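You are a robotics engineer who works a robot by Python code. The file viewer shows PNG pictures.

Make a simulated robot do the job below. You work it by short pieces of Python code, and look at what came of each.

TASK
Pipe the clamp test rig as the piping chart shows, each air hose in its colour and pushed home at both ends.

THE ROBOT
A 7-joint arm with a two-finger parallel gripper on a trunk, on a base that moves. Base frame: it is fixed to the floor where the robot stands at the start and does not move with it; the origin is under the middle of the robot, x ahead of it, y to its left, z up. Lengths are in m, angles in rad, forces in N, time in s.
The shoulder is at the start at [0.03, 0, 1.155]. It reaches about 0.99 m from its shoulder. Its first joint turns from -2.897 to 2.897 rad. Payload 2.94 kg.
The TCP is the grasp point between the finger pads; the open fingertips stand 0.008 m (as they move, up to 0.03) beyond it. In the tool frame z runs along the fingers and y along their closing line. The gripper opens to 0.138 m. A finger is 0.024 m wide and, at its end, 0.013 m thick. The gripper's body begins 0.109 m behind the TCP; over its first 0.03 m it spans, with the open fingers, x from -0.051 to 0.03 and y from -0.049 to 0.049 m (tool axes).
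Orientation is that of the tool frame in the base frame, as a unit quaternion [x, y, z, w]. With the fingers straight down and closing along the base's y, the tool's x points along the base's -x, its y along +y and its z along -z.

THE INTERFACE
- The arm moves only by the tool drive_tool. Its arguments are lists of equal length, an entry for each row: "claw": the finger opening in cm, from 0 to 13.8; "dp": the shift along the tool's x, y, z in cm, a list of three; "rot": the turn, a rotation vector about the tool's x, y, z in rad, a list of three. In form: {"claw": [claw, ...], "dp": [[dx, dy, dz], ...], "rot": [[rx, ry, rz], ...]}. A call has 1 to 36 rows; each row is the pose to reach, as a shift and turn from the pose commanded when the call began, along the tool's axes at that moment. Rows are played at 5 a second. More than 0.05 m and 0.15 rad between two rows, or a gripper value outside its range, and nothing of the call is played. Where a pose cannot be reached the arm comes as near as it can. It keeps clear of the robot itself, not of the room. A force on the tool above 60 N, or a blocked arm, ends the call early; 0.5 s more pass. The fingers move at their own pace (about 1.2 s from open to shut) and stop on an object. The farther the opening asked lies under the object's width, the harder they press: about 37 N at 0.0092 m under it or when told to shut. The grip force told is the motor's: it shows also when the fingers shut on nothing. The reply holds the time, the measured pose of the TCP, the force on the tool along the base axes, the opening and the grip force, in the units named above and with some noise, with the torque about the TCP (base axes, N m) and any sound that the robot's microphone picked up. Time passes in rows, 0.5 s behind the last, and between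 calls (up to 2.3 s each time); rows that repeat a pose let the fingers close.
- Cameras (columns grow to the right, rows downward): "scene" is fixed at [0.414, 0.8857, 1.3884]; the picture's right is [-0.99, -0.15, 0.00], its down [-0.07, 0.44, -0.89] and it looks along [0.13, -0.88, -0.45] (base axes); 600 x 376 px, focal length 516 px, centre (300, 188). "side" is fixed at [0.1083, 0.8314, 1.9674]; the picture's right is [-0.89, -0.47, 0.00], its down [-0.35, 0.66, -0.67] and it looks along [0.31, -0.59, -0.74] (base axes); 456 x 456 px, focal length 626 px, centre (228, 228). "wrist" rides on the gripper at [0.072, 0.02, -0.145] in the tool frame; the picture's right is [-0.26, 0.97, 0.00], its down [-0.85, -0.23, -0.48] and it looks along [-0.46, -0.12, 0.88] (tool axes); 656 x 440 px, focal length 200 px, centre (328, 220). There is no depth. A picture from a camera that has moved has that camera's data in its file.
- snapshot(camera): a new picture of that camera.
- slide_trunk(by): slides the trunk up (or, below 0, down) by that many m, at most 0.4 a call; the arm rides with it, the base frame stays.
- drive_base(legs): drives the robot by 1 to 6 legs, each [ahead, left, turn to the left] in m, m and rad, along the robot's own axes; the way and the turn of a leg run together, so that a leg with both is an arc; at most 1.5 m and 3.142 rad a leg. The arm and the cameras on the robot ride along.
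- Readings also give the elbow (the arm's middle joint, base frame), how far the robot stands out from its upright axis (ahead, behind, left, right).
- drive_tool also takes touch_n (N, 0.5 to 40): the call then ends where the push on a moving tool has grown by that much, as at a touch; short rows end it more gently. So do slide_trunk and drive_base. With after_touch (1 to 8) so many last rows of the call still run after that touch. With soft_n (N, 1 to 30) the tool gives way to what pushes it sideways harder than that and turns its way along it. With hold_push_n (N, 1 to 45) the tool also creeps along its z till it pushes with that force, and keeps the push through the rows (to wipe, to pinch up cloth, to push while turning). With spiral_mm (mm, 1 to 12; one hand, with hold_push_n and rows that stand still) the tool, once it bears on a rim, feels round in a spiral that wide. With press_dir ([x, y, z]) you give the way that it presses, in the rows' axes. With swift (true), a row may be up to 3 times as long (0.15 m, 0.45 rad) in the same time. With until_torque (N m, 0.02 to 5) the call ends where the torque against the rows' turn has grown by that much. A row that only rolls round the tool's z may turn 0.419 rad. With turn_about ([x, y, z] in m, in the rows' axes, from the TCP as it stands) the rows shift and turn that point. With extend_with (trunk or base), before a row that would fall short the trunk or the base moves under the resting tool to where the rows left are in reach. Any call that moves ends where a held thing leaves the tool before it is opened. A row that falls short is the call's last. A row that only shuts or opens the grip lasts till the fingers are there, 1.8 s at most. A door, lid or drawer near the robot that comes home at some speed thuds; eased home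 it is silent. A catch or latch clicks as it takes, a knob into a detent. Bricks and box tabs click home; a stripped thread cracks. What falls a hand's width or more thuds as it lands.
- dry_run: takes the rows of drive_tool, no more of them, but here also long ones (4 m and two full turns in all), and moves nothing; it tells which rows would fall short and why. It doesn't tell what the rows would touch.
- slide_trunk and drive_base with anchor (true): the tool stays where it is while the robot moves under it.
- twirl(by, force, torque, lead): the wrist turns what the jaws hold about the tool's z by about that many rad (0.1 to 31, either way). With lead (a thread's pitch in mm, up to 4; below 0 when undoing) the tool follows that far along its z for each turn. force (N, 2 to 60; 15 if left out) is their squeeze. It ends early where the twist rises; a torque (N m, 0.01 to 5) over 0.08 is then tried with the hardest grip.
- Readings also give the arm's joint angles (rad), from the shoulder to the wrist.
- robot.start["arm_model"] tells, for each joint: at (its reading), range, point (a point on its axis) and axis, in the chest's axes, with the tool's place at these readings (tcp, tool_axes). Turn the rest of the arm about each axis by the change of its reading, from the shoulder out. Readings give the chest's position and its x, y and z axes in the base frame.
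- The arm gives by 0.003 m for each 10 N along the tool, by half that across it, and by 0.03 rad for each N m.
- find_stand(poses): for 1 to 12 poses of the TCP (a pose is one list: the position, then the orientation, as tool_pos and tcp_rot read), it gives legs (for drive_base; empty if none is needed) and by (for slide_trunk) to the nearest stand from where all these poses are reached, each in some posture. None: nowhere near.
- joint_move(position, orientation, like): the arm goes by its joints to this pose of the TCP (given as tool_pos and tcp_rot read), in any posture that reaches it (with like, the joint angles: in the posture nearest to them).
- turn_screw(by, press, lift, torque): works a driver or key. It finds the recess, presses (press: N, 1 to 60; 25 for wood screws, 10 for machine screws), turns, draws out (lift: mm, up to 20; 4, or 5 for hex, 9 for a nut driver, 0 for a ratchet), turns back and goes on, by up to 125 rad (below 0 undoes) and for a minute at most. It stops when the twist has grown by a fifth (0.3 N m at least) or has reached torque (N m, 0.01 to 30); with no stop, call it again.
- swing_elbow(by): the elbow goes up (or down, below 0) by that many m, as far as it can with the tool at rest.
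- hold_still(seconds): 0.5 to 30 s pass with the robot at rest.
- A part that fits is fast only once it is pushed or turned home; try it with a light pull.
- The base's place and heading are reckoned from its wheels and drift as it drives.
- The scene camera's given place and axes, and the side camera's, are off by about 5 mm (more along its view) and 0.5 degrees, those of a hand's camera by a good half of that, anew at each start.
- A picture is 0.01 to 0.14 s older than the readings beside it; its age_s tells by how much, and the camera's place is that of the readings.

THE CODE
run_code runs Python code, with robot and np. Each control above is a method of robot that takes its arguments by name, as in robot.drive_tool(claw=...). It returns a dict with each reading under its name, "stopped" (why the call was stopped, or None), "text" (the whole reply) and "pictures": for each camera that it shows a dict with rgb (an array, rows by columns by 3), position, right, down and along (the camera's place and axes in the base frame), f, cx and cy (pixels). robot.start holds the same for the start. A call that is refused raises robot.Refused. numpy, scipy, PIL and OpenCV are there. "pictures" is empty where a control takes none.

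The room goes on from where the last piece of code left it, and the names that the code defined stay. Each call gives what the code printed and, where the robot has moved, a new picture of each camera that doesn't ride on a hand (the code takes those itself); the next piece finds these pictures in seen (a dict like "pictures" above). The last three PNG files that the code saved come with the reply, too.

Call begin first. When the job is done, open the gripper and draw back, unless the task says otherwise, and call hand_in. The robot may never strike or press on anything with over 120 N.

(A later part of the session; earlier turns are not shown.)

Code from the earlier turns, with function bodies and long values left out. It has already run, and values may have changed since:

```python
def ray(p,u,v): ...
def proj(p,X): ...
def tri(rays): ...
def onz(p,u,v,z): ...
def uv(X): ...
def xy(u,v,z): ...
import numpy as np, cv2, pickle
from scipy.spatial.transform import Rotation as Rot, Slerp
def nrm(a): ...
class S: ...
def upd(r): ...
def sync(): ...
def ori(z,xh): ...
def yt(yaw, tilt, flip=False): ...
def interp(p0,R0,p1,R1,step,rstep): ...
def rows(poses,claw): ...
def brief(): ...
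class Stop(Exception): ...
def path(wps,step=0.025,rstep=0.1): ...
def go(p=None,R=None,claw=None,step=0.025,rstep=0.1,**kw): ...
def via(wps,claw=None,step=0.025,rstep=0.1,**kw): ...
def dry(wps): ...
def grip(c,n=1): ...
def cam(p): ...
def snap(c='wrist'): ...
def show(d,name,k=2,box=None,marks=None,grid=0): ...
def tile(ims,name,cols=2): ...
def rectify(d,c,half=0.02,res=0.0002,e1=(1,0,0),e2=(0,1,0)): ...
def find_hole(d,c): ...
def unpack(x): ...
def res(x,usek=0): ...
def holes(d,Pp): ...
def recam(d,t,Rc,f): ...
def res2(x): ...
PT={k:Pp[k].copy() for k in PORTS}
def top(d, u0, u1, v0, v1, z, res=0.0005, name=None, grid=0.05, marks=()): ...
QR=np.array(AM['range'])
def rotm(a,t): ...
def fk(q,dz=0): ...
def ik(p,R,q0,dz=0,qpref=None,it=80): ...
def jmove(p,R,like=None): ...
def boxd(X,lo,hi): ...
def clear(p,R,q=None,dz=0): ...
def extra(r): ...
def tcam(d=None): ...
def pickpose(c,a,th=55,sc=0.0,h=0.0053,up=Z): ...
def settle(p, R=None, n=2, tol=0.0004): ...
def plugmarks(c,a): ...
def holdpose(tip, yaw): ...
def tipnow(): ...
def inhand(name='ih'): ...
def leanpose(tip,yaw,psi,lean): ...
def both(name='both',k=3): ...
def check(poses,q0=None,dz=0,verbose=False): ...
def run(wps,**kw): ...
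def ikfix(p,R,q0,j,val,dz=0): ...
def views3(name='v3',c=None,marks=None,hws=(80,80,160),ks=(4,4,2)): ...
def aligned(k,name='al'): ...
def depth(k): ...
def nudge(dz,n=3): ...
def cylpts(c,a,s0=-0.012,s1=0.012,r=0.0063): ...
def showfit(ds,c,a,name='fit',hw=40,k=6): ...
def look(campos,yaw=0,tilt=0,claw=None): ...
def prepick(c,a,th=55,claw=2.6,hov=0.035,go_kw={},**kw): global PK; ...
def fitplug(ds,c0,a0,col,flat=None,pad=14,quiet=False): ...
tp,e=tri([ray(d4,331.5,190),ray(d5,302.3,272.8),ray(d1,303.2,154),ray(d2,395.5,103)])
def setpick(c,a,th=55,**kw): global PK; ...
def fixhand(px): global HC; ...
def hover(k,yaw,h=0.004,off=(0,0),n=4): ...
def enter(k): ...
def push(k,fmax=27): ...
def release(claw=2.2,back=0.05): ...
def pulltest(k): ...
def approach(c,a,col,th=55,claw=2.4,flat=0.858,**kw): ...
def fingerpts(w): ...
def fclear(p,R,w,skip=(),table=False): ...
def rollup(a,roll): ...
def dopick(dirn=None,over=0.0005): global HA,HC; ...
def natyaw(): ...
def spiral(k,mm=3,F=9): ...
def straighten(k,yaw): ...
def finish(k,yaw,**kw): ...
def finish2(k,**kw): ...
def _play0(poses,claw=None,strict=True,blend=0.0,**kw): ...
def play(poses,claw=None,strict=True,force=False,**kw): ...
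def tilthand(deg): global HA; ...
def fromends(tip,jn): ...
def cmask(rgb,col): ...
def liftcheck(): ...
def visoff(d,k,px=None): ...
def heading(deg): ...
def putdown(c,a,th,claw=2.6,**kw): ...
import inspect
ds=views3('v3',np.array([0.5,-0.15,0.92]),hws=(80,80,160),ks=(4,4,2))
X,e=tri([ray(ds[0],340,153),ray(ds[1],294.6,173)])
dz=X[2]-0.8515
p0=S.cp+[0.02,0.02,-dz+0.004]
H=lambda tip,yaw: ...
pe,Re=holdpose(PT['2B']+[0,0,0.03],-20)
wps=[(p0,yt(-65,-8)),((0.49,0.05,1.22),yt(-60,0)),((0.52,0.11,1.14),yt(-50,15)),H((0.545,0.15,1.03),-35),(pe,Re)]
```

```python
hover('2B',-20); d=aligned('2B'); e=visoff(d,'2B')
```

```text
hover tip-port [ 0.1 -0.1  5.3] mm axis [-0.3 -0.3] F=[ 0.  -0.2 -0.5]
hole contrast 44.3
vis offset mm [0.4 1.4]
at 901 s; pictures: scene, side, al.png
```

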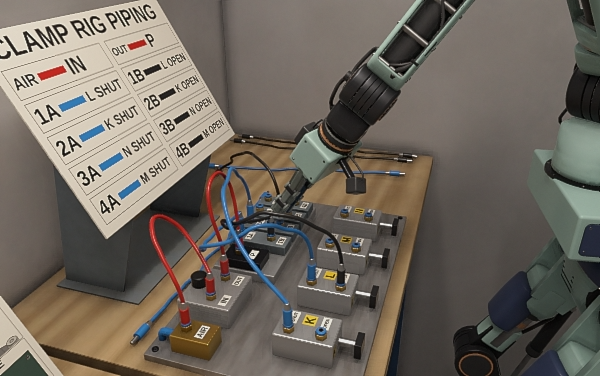

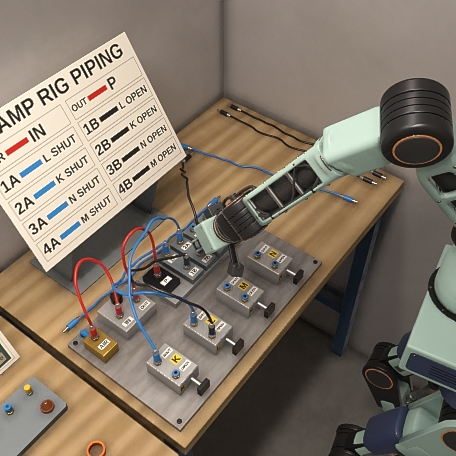

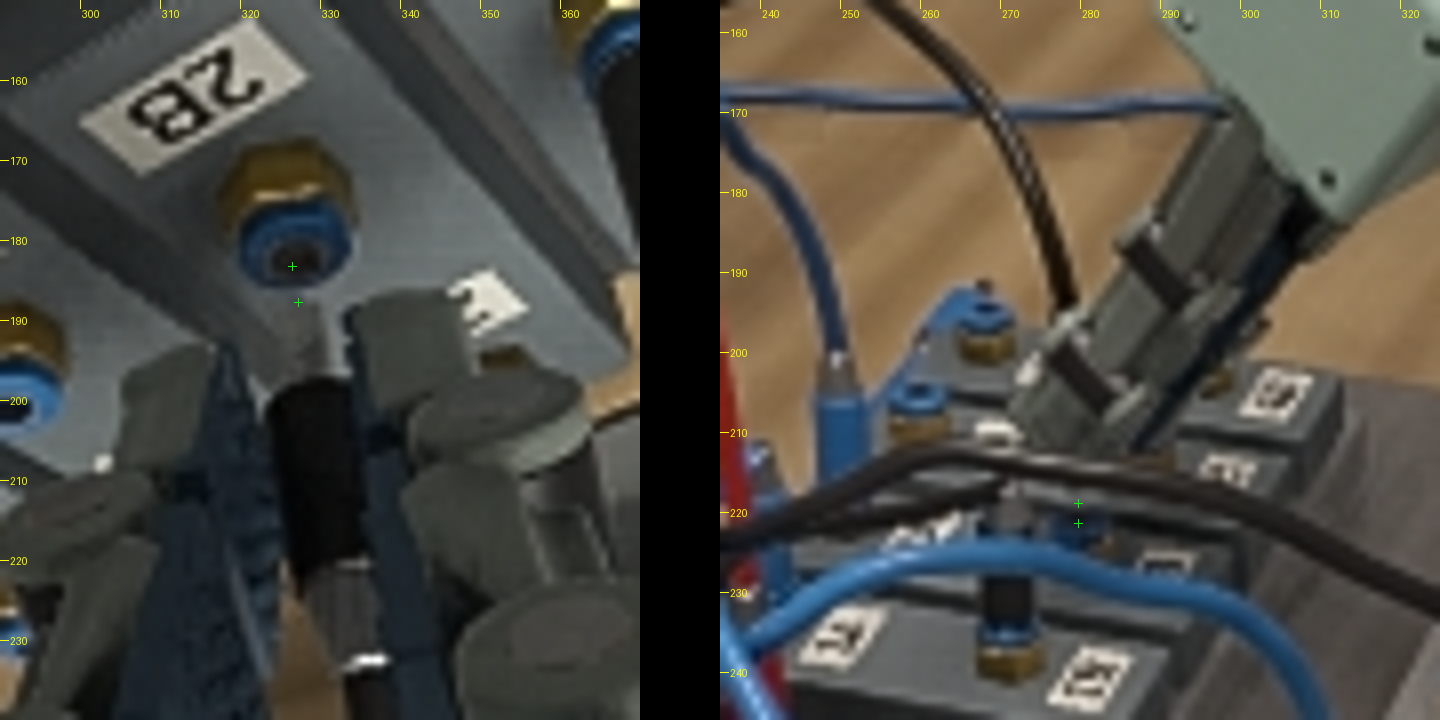

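```python
hover('2B',-20,off=(0.0,0.0007))
ok=finish('2B',-20); print(ok,brief())
both('b1',2)
```

```text
hover tip-port [0.3 0.4 3.7] mm axis [0.1 0. ] F=[-0.1 -0.4 -0.6]
enter tip-port [-0.2  0.4 -3. ] mm axis [-0.1 -0.1] F=[-1.3  0.3  0.8]
   tip-port [ 0.5 -0.2 -8.5] mm axis [ 0.4 -0.2] F=[-3.3  0.5  7.2] 
   tip-port [ -0.1   0.5 -10.8] mm axis [0.6 0. ] F=[-3.9 -0.3 16.8] 
   tip-port [  0.2   0.3 -14.5] mm axis [0.5 0.2] F=[-7.7 -0.2 17.1] heard: snap
bottom tip-port [  0.4   0.1 -14.5] mm axis [1. 0.] F=[-5.7 -0.9 22.7] SNAP
pull [-1.1, 1.89, -3.94] moved 0.1 
reseat tip-port [ -0.1   0.2 -14.5] mm axis [0.6 0.2] F=[-3.2  0.7 11.4] 
2B done
True p=[0.5091 0.182  0.9767] w=0.0214 g=0.1 F=[-0.3  0.4  0.1] q=[-0.86  0.46 -0.48  2.12 -0.91  0.37  1.79]
at 918 s; pictures: scene, side, b1.png
```

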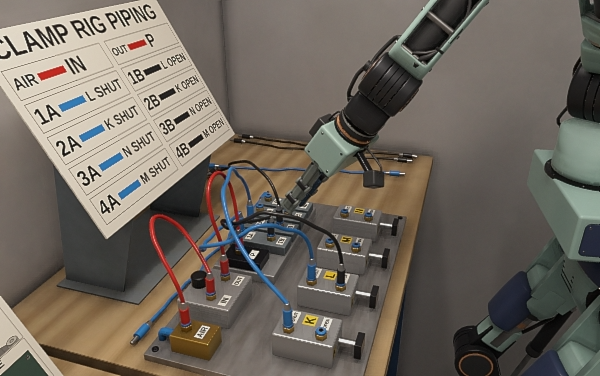

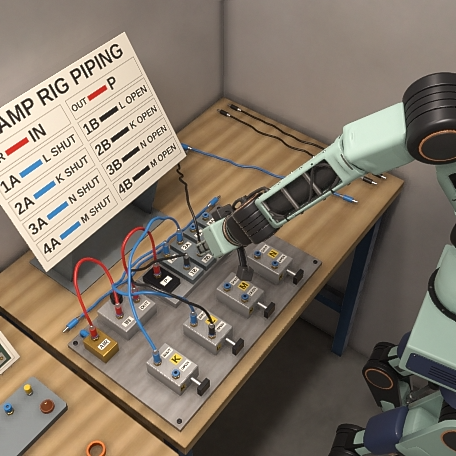

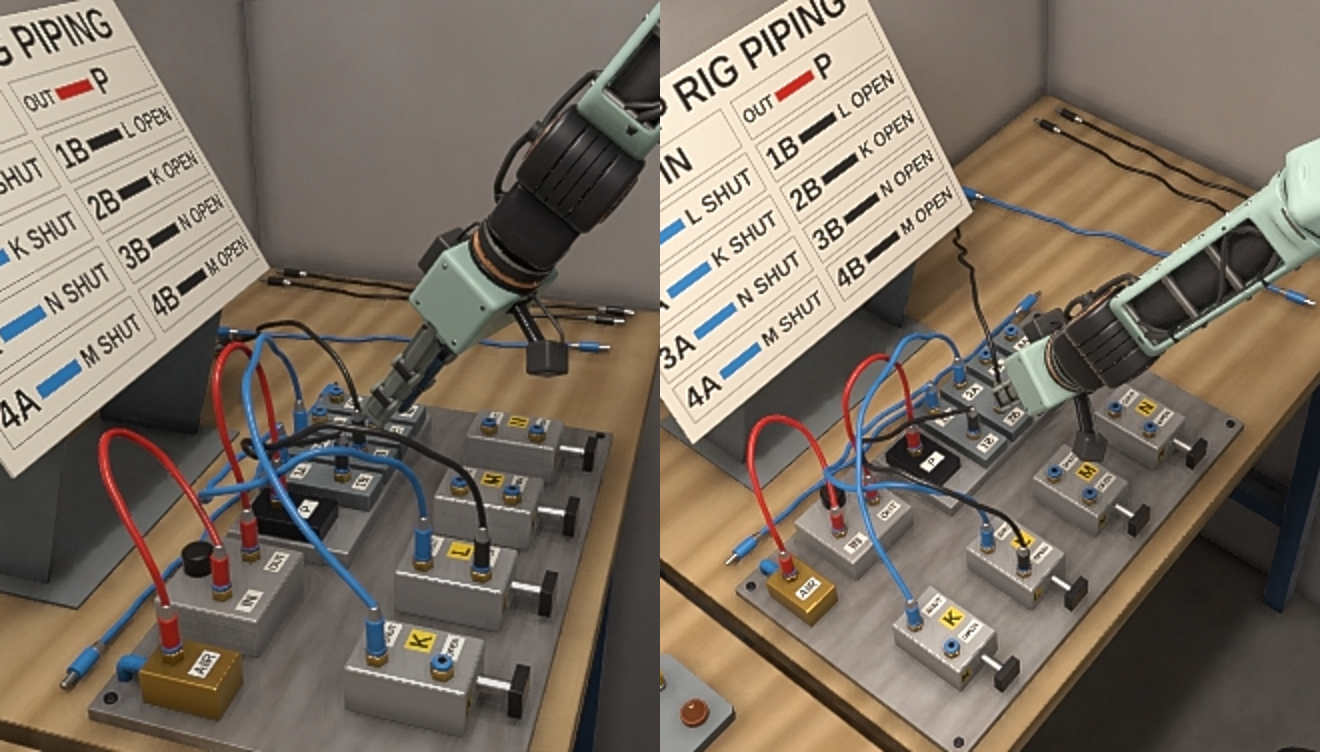

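```python
run([((0.47,0.15,1.06),yt(-20,25)),((0.50,0.0,1.10),yt(0,15))])
d1=look((0.50,-0.10,1.16),0,10)
print(brief())
tile([show(d1,None,1.5),top(d1,0.45,0.95,-0.3,0.2,0.858,0.0007)],'lk')
```

```text
chk {} err 0.0 minJ6 0.44 minJ2 0.1 lim 0.43 elbow v 0.02 q [-0.13  0.13 -0.33  1.96  0.07  0.79 -0.07]
p=[ 0.4993 -0.0012  1.0995] w=0.0214 g=0.0 F=[0.9 0.2 0.8] q=[-0.12  0.13 -0.31  1.96  0.08  0.8  -0.08] elbow [0.11 0.02 1.51]
p=[ 0.5913 -0.1151  1.0329] w=0.0214 g=0.0 F=[-0.1  0.6  0.1] q=[ 0.17  0.54 -0.3   1.58  0.26  0.89 -0.41]
Traceback (most recent call last):
  File "code109", line 4, in <module>
    tile([show(d1,None,1.5),top(d1,0.45,0.95,-0.3,0.2,0.858,0.0007)],'lk')
          ~~~~^^^^^^^^^^^^^
TypeError: 'float' object cannot be interpreted as an integer
at 923 s; pictures: scene, side
```

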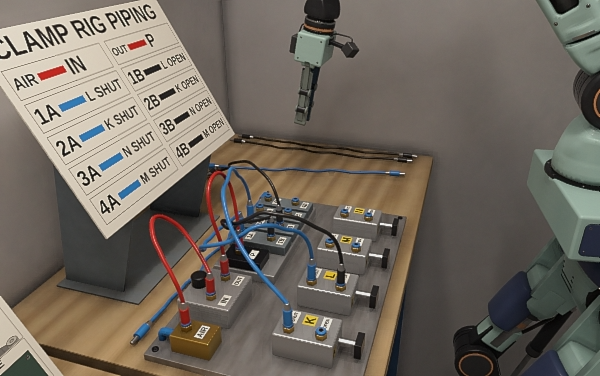

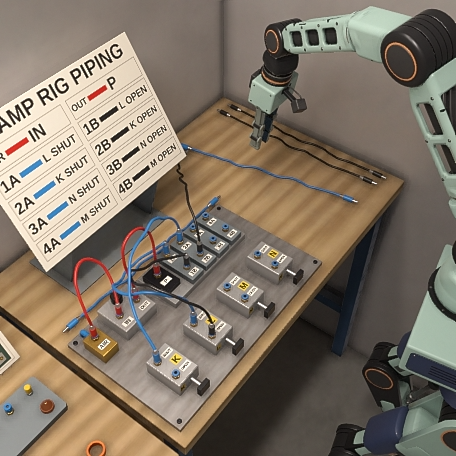

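```python
tile([show(d1,None,2,(100,50,556,440)),top(d1,0.45,0.95,-0.3,0.2,0.858,0.0007)],'lk')
```

```text
at 923 s; pictures: lk.png
```

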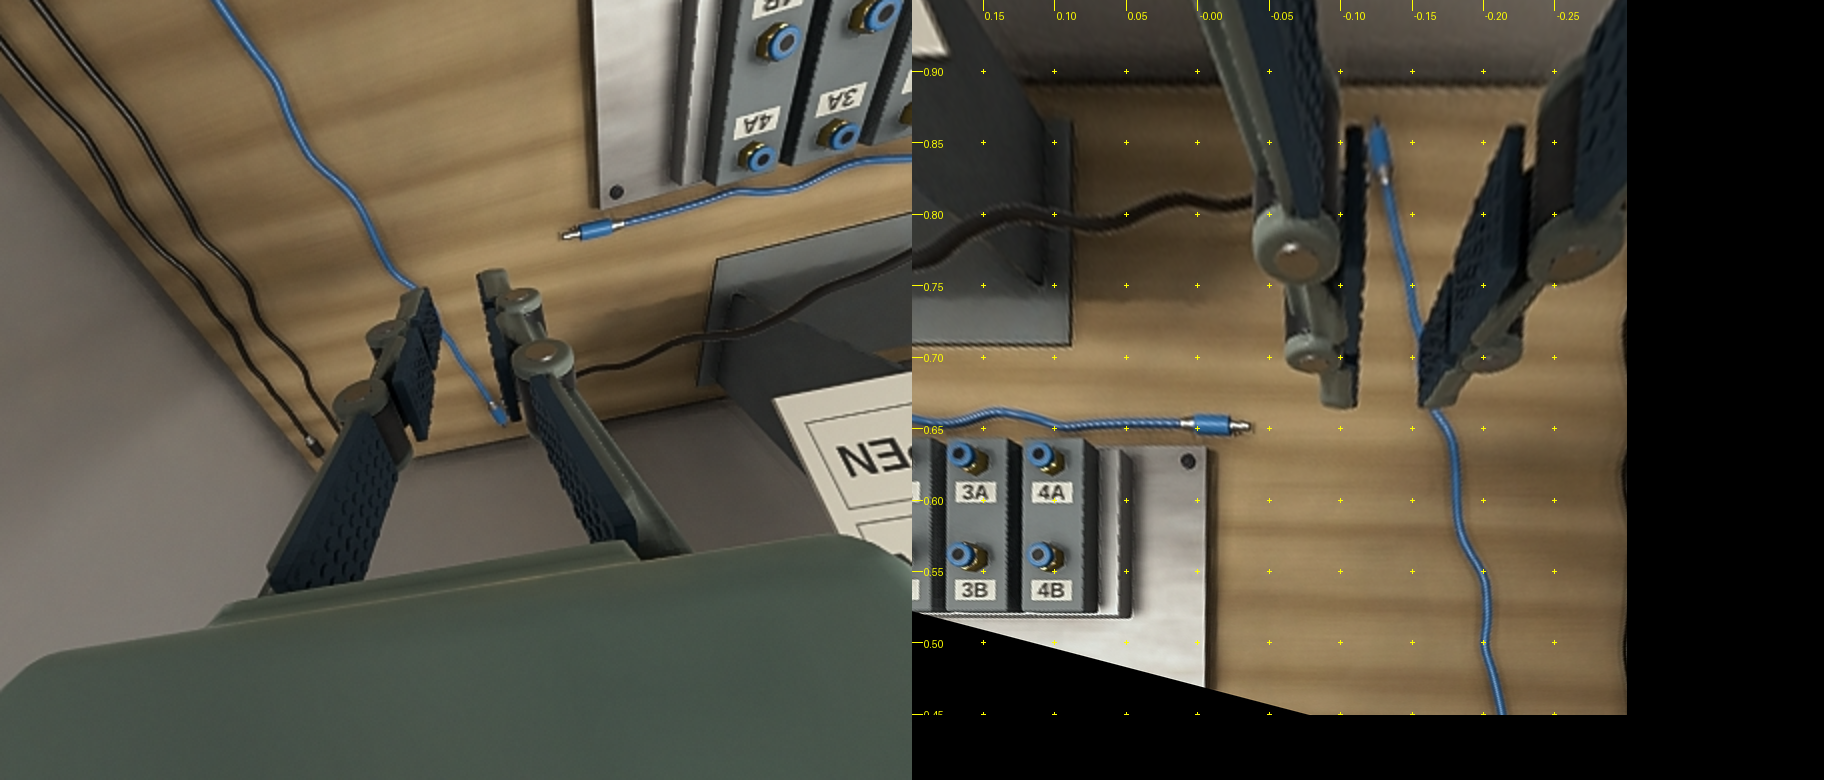

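```python
d1=look((0.60,-0.16,1.12),0,25)
print(brief())
d2=look((0.58,-0.04,1.12),-30,25)
print(brief())
tile([show(d1,None,2,(200,50,556,340)),top(d1,0.6,0.9,-0.2,0.1,0.858,0.0005),show(d2,None,2,(200,50,556,340)),top(d2,0.6,0.9,-0.2,0.1,0.858,0.0005)],'lk')
```

```text
p=[ 0.7248 -0.1785  1.0183] w=0.0214 g=0.0 F=[ 0.7 -1.   0.3] q=[ 0.35  0.78 -0.2   1.24  0.4   0.74 -0.55]
p=[ 0.6787 -0.1161  1.0235] w=0.0214 g=0.1 F=[-0.5  0.2 -0.9] q=[-0.09  0.69 -0.56  1.5   0.3   0.63  0.2 ]
at 927 s; pictures: scene, side, lk.png
```

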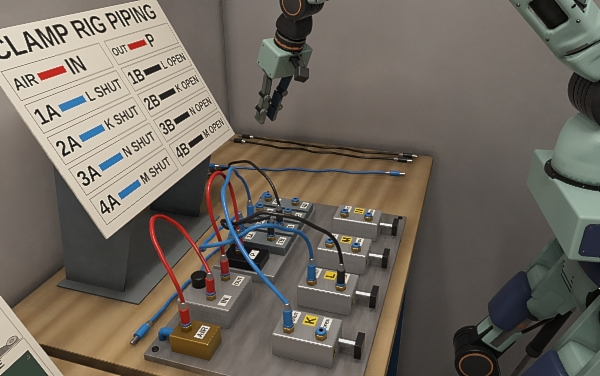

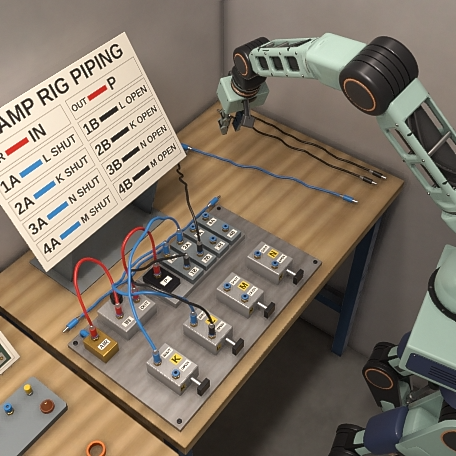

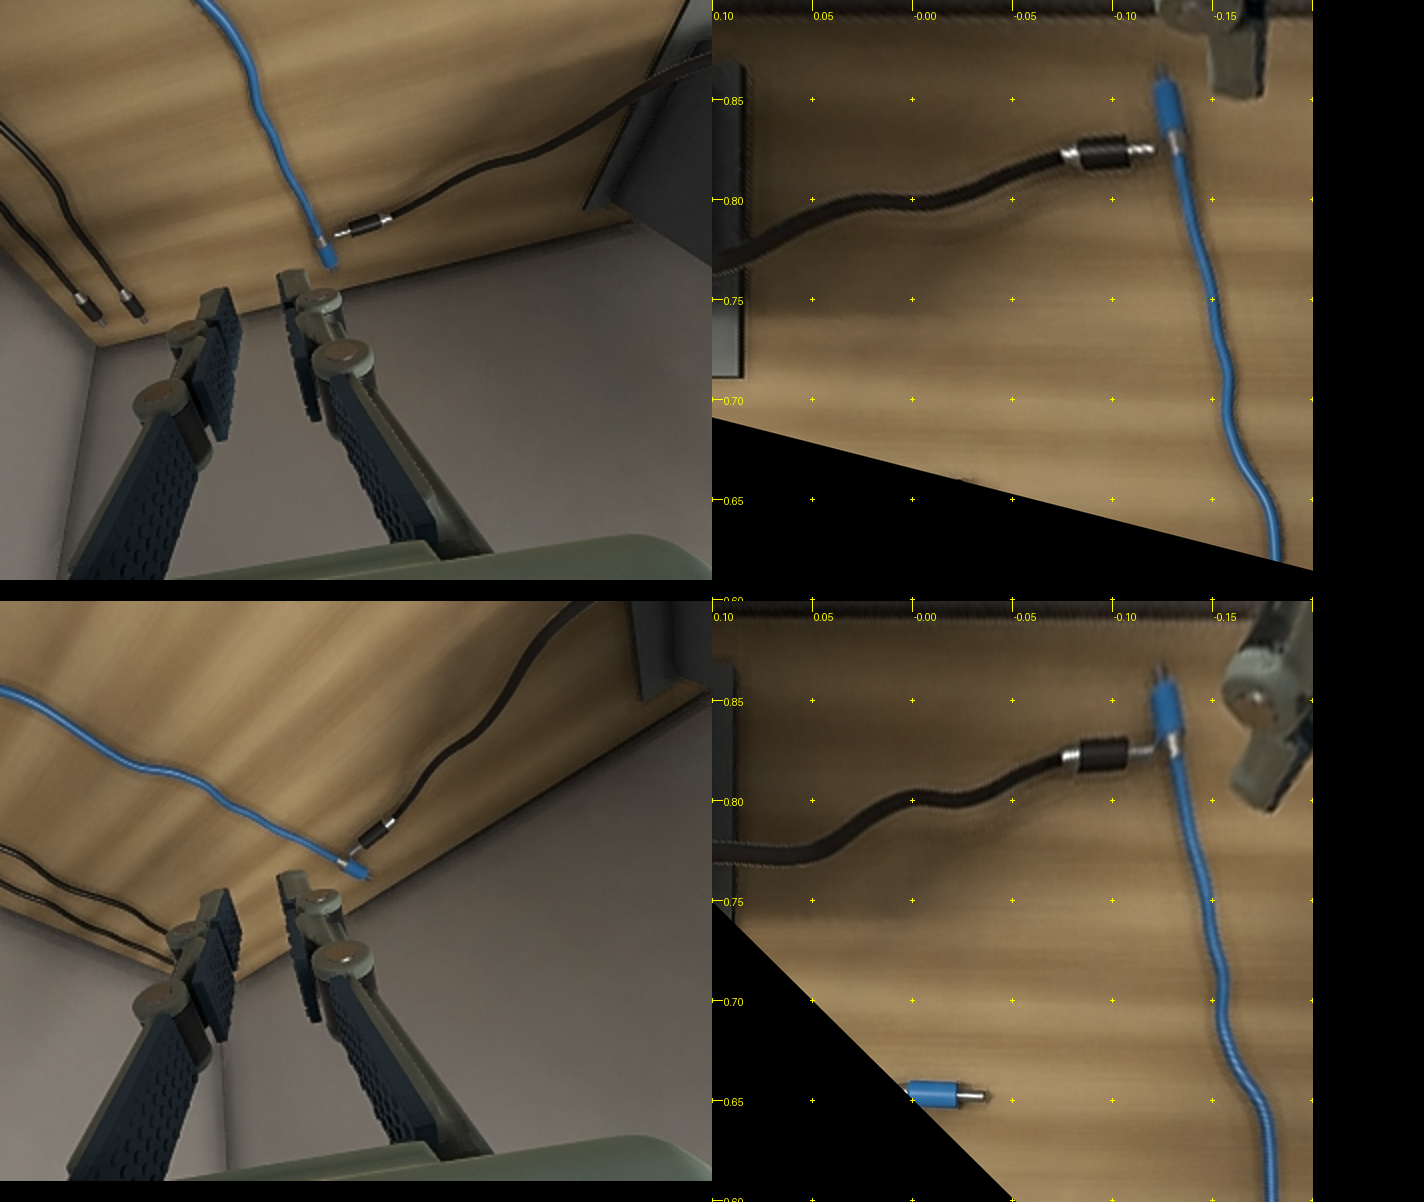

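```python
d3=look((0.55,-0.10,0.99),0,45)
print(brief())
def carve(ds,col,lo,hi,res=0.002,axis=1,thr=0.5):
    gs=[np.arange(l,h,res) for l,h in zip(lo,hi)];G=np.stack(np.meshgrid(*gs,indexing='ij'),-1);sc=np.ones(G.shape[:3])
    for d in ds:
        m=cv2.GaussianBlur(cmask(d['rgb'],col).astype(np.float32),(0,0),0.8);q=proj(d,G.reshape(-1,3)).reshape(G.shape[0],-1,2).astype(np.float32)-0.5
        sc*=cv2.remap(m,q[...,0],q[...,1],cv2.INTER_LINEAR,borderValue=0.7).reshape(G.shape[:3])
    out=[]
    for i in range(0,len(gs[axis]),5):
        s=np.take(sc,i,axis);g=np.take(G,i,axis);w=s>0.7*s.max()
        out.append((g[w].mean(0),s.max(),g[w].std(0)))
    return out
o=carve([d1,d2,d3],'black',(0.68,-0.10,0.853),(0.84,0.05,0.98))
for x,s,sd in o: print(np.round(x,4),round(s,2),np.round(sd,3))
P=np.array([x for x,_,_ in o])
tile([show(d,None,2,(200,50,556,340),proj(d,P)) for d in (d1,d2,d3)],'lk')
```

```text
p=[ 0.6967 -0.1191  0.9394] w=0.0214 g=0.1 F=[ 0.6 -0.  -0.5] q=[ 0.73  0.77  0.41  1.82  0.15 -0.15 -0.53]
[ 0.8207 -0.1     0.9192] 0.83 [0.017 0.    0.023]
[ 0.8115 -0.09    0.8814] 0.98 [0.012 0.    0.039]
[ 0.7856 -0.08    0.9146] 0.83 [0.031 0.    0.004]
[ 0.8141 -0.07    0.87  ] 0.93 [0.009 0.    0.028]
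[ 0.8028 -0.06    0.8717] 0.91 [0.012 0.    0.013]
[ 0.7985 -0.05    0.8727] 0.92 [0.003 0.    0.002]
[ 0.7731 -0.04    0.8953] 0.92 [0.013 0.    0.015]
[ 0.7666 -0.03    0.9001] 0.94 [0.01  0.    0.013]
[ 0.7653 -0.02    0.9011] 0.98 [0.007 0.    0.009]
[ 0.7597 -0.01    0.9086] 0.99 [0.007 0.    0.008]
[0.74   0.     0.9263] 0.99 [0.025 0.    0.026]
[0.7212 0.01   0.9404] 1.0 [0.024 0.    0.025]
[0.7166 0.02   0.9416] 1.0 [0.019 0.    0.024]
[0.7173 0.03   0.9545] 1.0 [0.015 0.    0.023]
[0.7261 0.04   0.9522] 1.0 [0.017 0.    0.021]
[0.7373 0.05   0.9443] 1.0 [0.02  0.    0.024]
at 929 s; pictures: scene, side, lk.png
```

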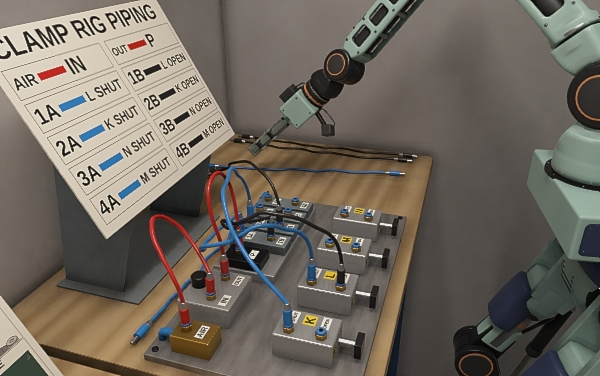

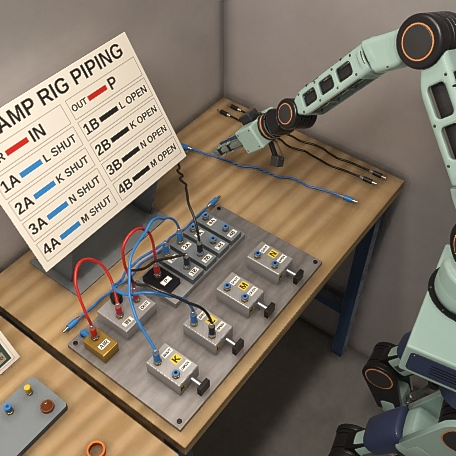

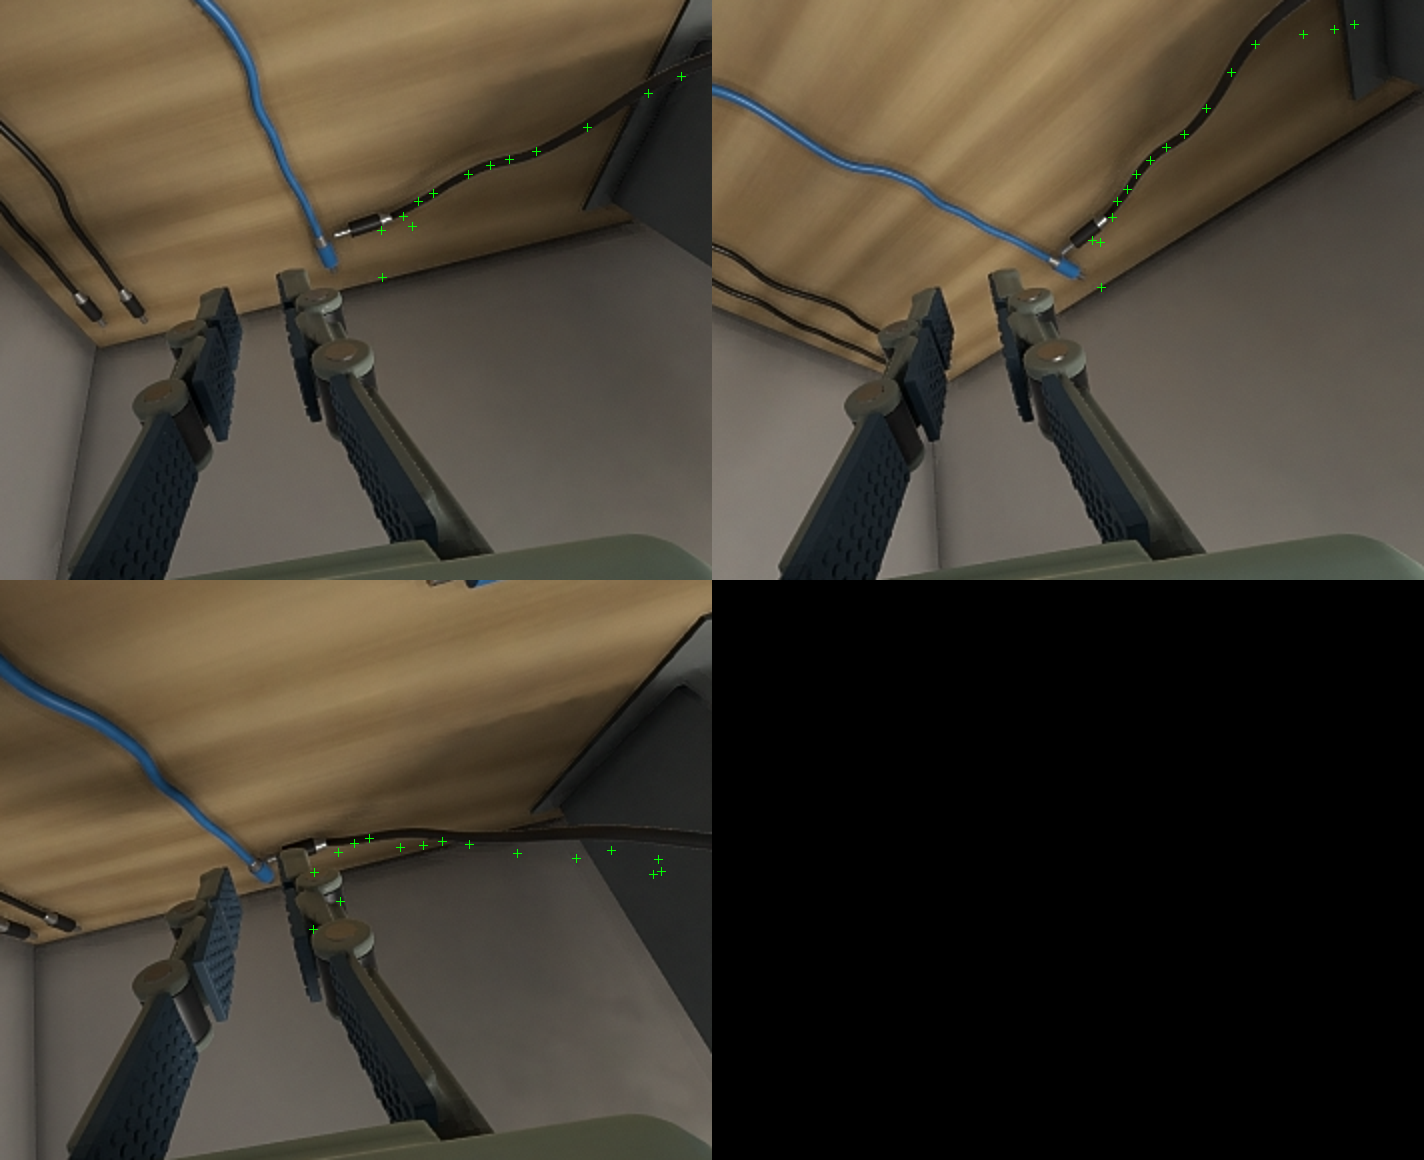

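```python
def curve3(dA,pa,dB,pb,t0=0.05,t1=1.5):
    pb=np.array(pb,float);seg=np.vstack([np.linspace(pb[i],pb[i+1],40) for i in range(len(pb)-1)]);out=[]
    for x,y in pa:
        o,dd=ray(dA,x,y);X=o+np.arange(t0,t1,0.0005)[:,None]*dd;X=X[X[:,2]>0.85];q=proj(dB,X)
        D=np.linalg.norm(q[:,None]-seg[None],axis=2).min(1);i=D.argmin();out.append(X[i]);print(np.round(X[i],4),round(D[i],1))
    return np.array(out)
pa=np.array([(395,215),(430,193),(470,171),(515,158),(560,137),(600,113),(640,88),(700,60)])/2+[200,50]
pb=(np.array([(330,844),(370,837),(410,834),(450,837),(500,835),(560,833),(620,833),(712,839)])-[0,580])/2+[200,50]
P=curve3(d1,pa,d3,pb)
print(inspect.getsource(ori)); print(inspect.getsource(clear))
```

```text
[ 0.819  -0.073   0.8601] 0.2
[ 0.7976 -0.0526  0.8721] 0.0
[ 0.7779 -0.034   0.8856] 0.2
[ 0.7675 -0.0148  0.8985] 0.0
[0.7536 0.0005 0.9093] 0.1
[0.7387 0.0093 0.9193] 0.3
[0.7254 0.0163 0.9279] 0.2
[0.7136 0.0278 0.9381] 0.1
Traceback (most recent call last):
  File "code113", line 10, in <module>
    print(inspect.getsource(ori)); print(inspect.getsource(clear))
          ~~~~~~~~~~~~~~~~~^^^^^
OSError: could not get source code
at 929 s; pictures: none, as the robot has not moved
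```

```python
def tubepose(X,t,head,tilt,dep=0.018,sgn=1):
    z=np.append(heading(head)[:2]*np.sin(np.deg2rad(tilt)),-np.cos(np.deg2rad(tilt)));y=sgn*nrm(np.cross(z,nrm(t)));x=np.cross(y,z);R=np.stack([x,y,z],1)
    return np.asarray(X)-z*dep,R
X=np.array([0.7745,-0.028,0.8895]);t=nrm(P[1]-P[3])
for head,tilt in ((0,30),(10,35),(20,35),(20,45),(30,35)):
  for sgn in (1,-1):
    p,R=tubepose(X,t,head,tilt,sgn=sgn)
    q,e=ik(p,R,np.array([0.2,0.8,-0.3,1.3,0.2,0.6,0.0]),0)
    print(head,tilt,sgn,np.round(R[:,0],2),np.round(q,2),round(e,4),fclear(p,R,0.026,table=True),{k:round(float(v),3) for k,v in clear(p,R,q,0).items() if v<0.08})
```

```text
0 30 1 [ 0.28 -0.95  0.16] [ 0.4   0.96  0.3   1.33 -0.51  0.39 -1.6 ] 0.0 (0.093, 9, 0.8688) {'chart': -0.002, 'legs': 0.063, 'table': 0.058, 'rig': 0.069}
0 30 -1 [-0.28  0.95 -0.16] [ 0.04  0.96 -0.29  1.33  0.62  0.4   0.74] 0.0 (0.0997, 0, 0.8688) {'chart': -0.016, 'legs': 0.043, 'table': 0.058}
10 35 1 [ 0.24 -0.97  0.05] [ 0.55  0.97  0.45  1.41 -0.56  0.26 -1.56] 0.0 (0.0917, 9, 0.8679) {'chart': 0.016, 'legs': 0.079, 'table': 0.053, 'rig': 0.069}
10 35 -1 [-0.24  0.97 -0.05] [ 0.23  0.92 -0.06  1.41  0.76  0.29  0.54] 0.0 (0.096, 0, 0.8679) {'chart': -0.007, 'legs': 0.062, 'table': 0.053}
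20 35 1 [ 0.3  -0.95 -0.03] [ 0.7   1.06  0.65  1.36 -0.56  0.35 -1.71] 0.0 (0.0993, 0, 0.8681) {'chart': 0.031, 'table': 0.053}
20 35 -1 [-0.3   0.95  0.03] [ 0.31  0.95 -0.01  1.36  0.8   0.4   0.45] 0.0 (0.0993, 0, 0.8681) {'chart': 0.001, 'legs': 0.075, 'table': 0.053}
20 45 1 [ 0.22 -0.97 -0.12] [ 0.8   1.07  0.69  1.51 -0.85  0.09 -1.37] 0.0 (0.0878, 0, 0.8646) {'chart': 0.039, 'table': 0.043, 'rig': 0.071}
20 45 -1 [-0.22  0.97  0.12] [0.65 0.99 0.46 1.51 1.04 0.11 0.03] 0.0 (0.0883, 0, 0.8646) {'chart': 0.015, 'table': 0.043}
30 35 1 [ 0.35 -0.93 -0.11] [ 0.78  1.15  0.8   1.27 -0.54  0.48 -1.86] 0.0 (0.1011, 0, 0.8674) {'chart': 0.045, 'table': 0.053}
30 35 -1 [-0.35  0.93  0.11] [0.35 0.99 0.   1.27 0.81 0.55 0.42] 0.0 (0.1011, 0, 0.8674) {'chart': 0.013, 'table': 0.053}
at 929 s; pictures: none, as the robot has not moved
```

```python
p,R=tubepose(X,t,20,35,sgn=1)
wps=[((0.70,-0.13,0.98),yt(0,22)),((0.70,-0.11,0.98),R),(p-R[:,2]*0.04,R)]
check(path(wps+[(p,R)]),verbose=True)
go(claw=2.6)
run(wps,step=0.015,rstep=0.08)
upd(robot.hold_still(seconds=0.5));d=snap()
show(d,'lk',3,(180,80,480,330),proj(d,np.vstack([P,X])))
```

```text
chk {'chart': 0.03, 'table': 0.053} err 0.0 minJ6 0.01 minJ2 0.71 lim 0.81 elbow v -0.18 q [ 0.64  1.02  0.55  1.36 -0.35  0.33 -1.86]
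chk {'chart': 0.033} err 0.0 minJ6 0.01 minJ2 0.71 lim 0.81 elbow v -0.18 q [ 0.7   0.93  0.58  1.46 -0.33  0.33 -1.86]
p=[ 0.7441 -0.0397  0.9372] w=0.0256 g=0.0 F=[-0.2  0.1 -1. ] q=[ 0.69  0.93  0.57  1.45 -0.32  0.34 -1.87] elbow [ 0.3  -0.14  1.35]
at 939 s; pictures: scene, side, lk.png
```

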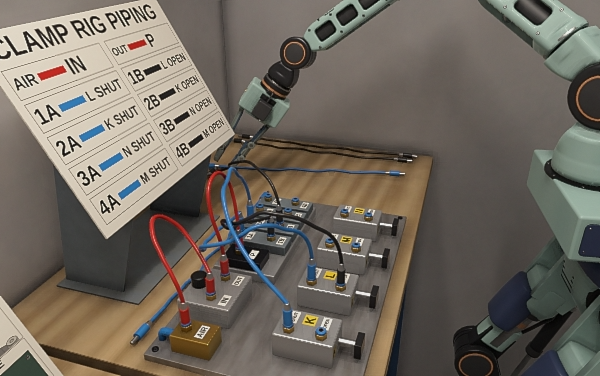

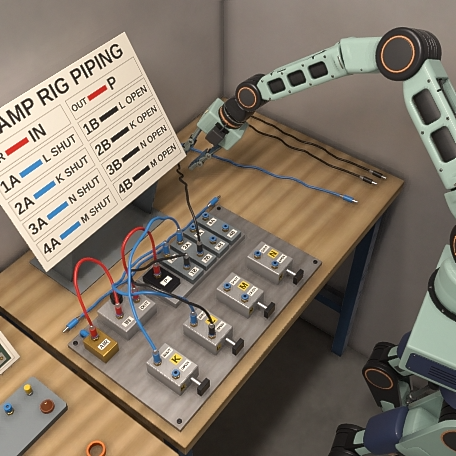

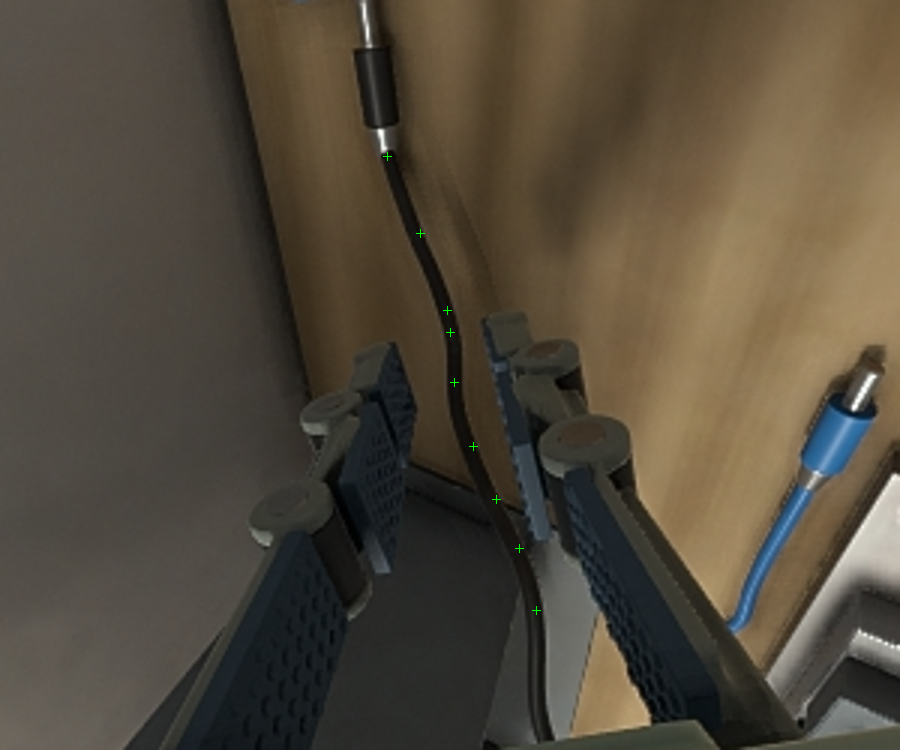

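```python
go(p,R,step=0.006,touch_n=4,strict=False)
_play0([(S.cp,S.cR)]*4,0.15);print(brief())
def Rz(d): return Rot.from_euler('z',d,degrees=True).as_matrix()
def tp(Xg,dy): 
    R2=Rz(dy)@R;return np.array(Xg)-R2[:,2]*0.018,R2
wps=[tp((0.765,-0.032,0.91),0),tp((0.70,-0.065,0.925),-5),tp((0.61,-0.075,0.925),-20),tp((0.52,-0.06,0.91),-32),tp((0.52,-0.06,0.895),-32)]
run(wps,step=0.012,rstep=0.06)
upd(robot.hold_still(seconds=1));d=snap()
both('b1',2);show(d,'lk',2)
```

```text
>> stopped in row 4: the force on the tool passed its limit at 87 N (the readings are from after the stop); the commanded pose is now the measured one
Traceback (most recent call last):
  File "code116", line 2, in <module>
    _play0([(S.cp,S.cR)]*4,0.15);print(brief())
    ~~~~~~^^^^^^^^^^^^^^^^^^^^^^
  File "code69", line 16, in _play0
    if strict: raise Stop(str(r['stopped'])+' '+brief())
               ^^^^^^^^^^^^^^^^^^^^^^^^^^^^^^^^^^^^^^^^^
Stop: stopped in row 4: the force on the tool passed its limit at 87 N (the readings are from after the stop); the commanded pose is now the measured one p=[ 0.7665 -0.0315  0.9029] w=0.0033 g=35.4 F=[-0.4 -5.9  1.1] q=[ 0.64  1.03  0.55  1.35 -0.34  0.33 -1.87]
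at 942 s; hardest force stop 87 N; pictures: scene, side
```

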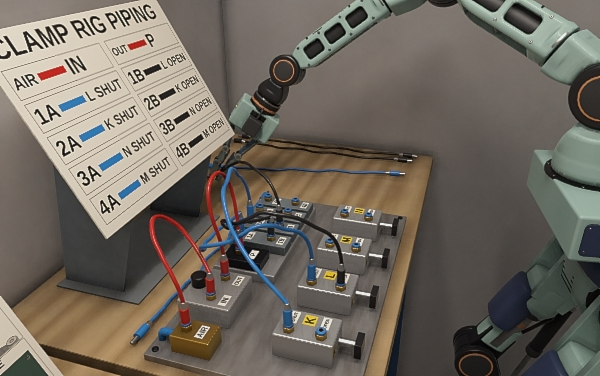

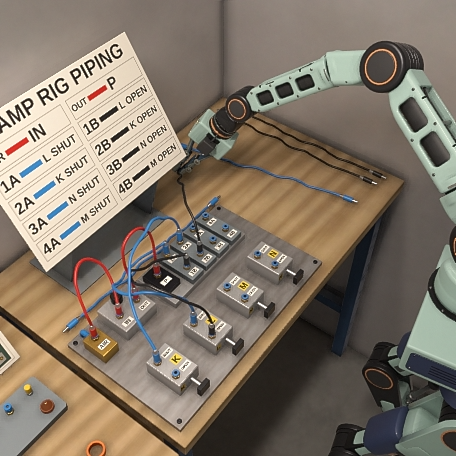

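```python
d=snap();r=upd(robot.hold_still(seconds=1));print(r['text']);d2=snap()
tile([show(d,None,2,(150,30,550,380)),show(d2,None,2,(150,30,550,380))],'lk');both('b1',2)
```

```text
t: 945.8
tool_pos: [0.7512, -0.1543, 0.9025]
tcp_rot: [0.719, -0.626, 0.185, -0.238]
contact_force: [2.0, 0.0, 0.3]
mean force: [-0.9, -0.17, 3.01]
torque: [0.01, 0.04, 0.01]
width: 0.0069
grasp_force: 39.2
joint angles: [0.646, 1.031, 0.555, 1.353, -0.344, 0.328, -1.874]
elbow: [0.2986, -0.1795, 1.3127]
trunk travel left (down, up): [-0.373, 0.081]
robot x, y, heading: [0.0029, -0.0015, 0.002]
stands out: [0.781, 0.283, 0.283, 0.283]
chest position: [0.0007, 0.0003, 1.1522]
chest axes: [[1.0, 0.0, -0.0002], [0.0, 1.0, 0.0001], [0.0002, -0.0001, 1.0]]
stops so far: 6, the hardest at 87 N
at 946 s; pictures: scene, side, lk.png, b1.png
```

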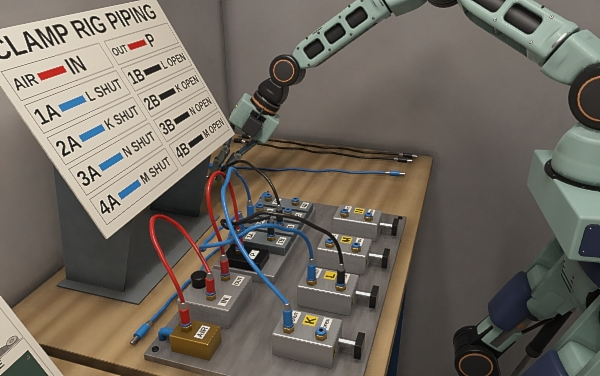

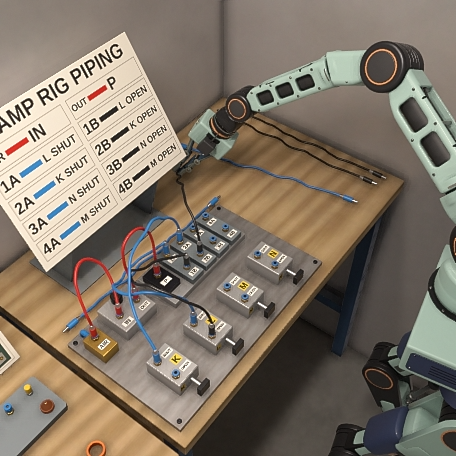

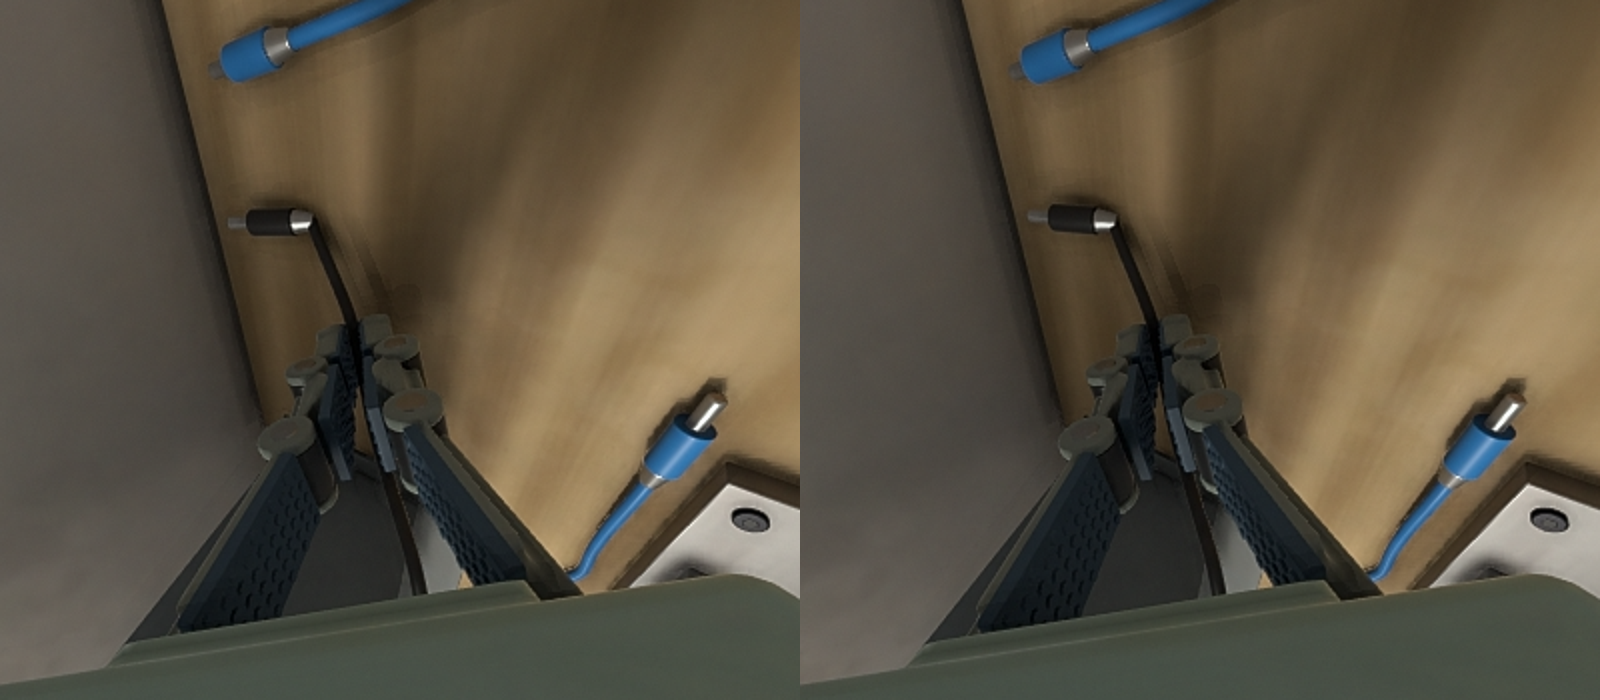

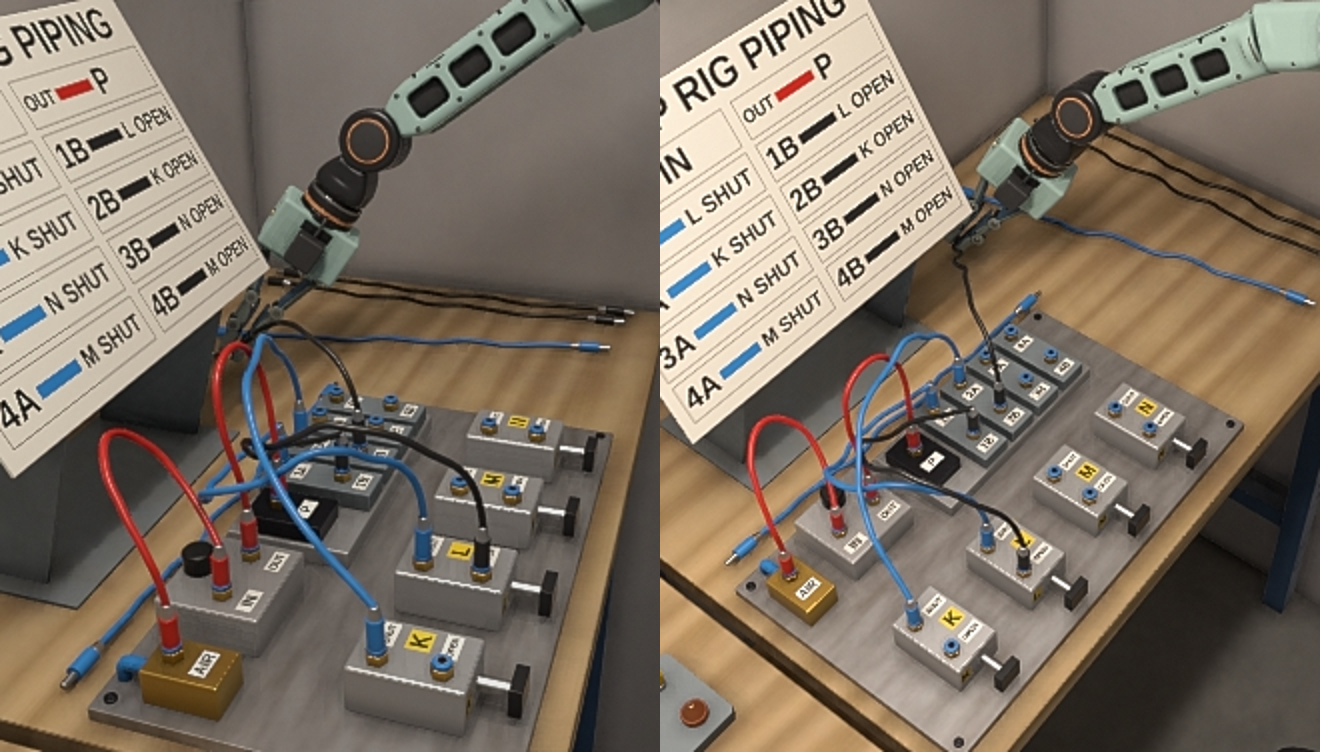

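```python
sync()
r=_play0([(S.cp,S.cR)]*5,1.0);print(brief())
r=upd(robot.hold_still(seconds=1));print(brief(),r['mean force']);d2=snap()
tile([show(d2,None,2,(150,30,550,380)),show(d2,None,6,(240,110,370,230))],'lk')
```

```text
p=[ 0.7658 -0.0319  0.9013] w=0.0097 g=0.1 F=[-0.   0.3  0.5] q=[ 0.64  1.03  0.56  1.35 -0.34  0.33 -1.88]
p=[ 0.7658 -0.0319  0.9013] w=0.0097 g=0.0 F=[ 0.3 -0.7 -0.3] q=[ 0.64  1.03  0.56  1.35 -0.34  0.33 -1.88] [0.08, -0.33, 0.01]
at 952 s; pictures: scene, side, lk.png
```

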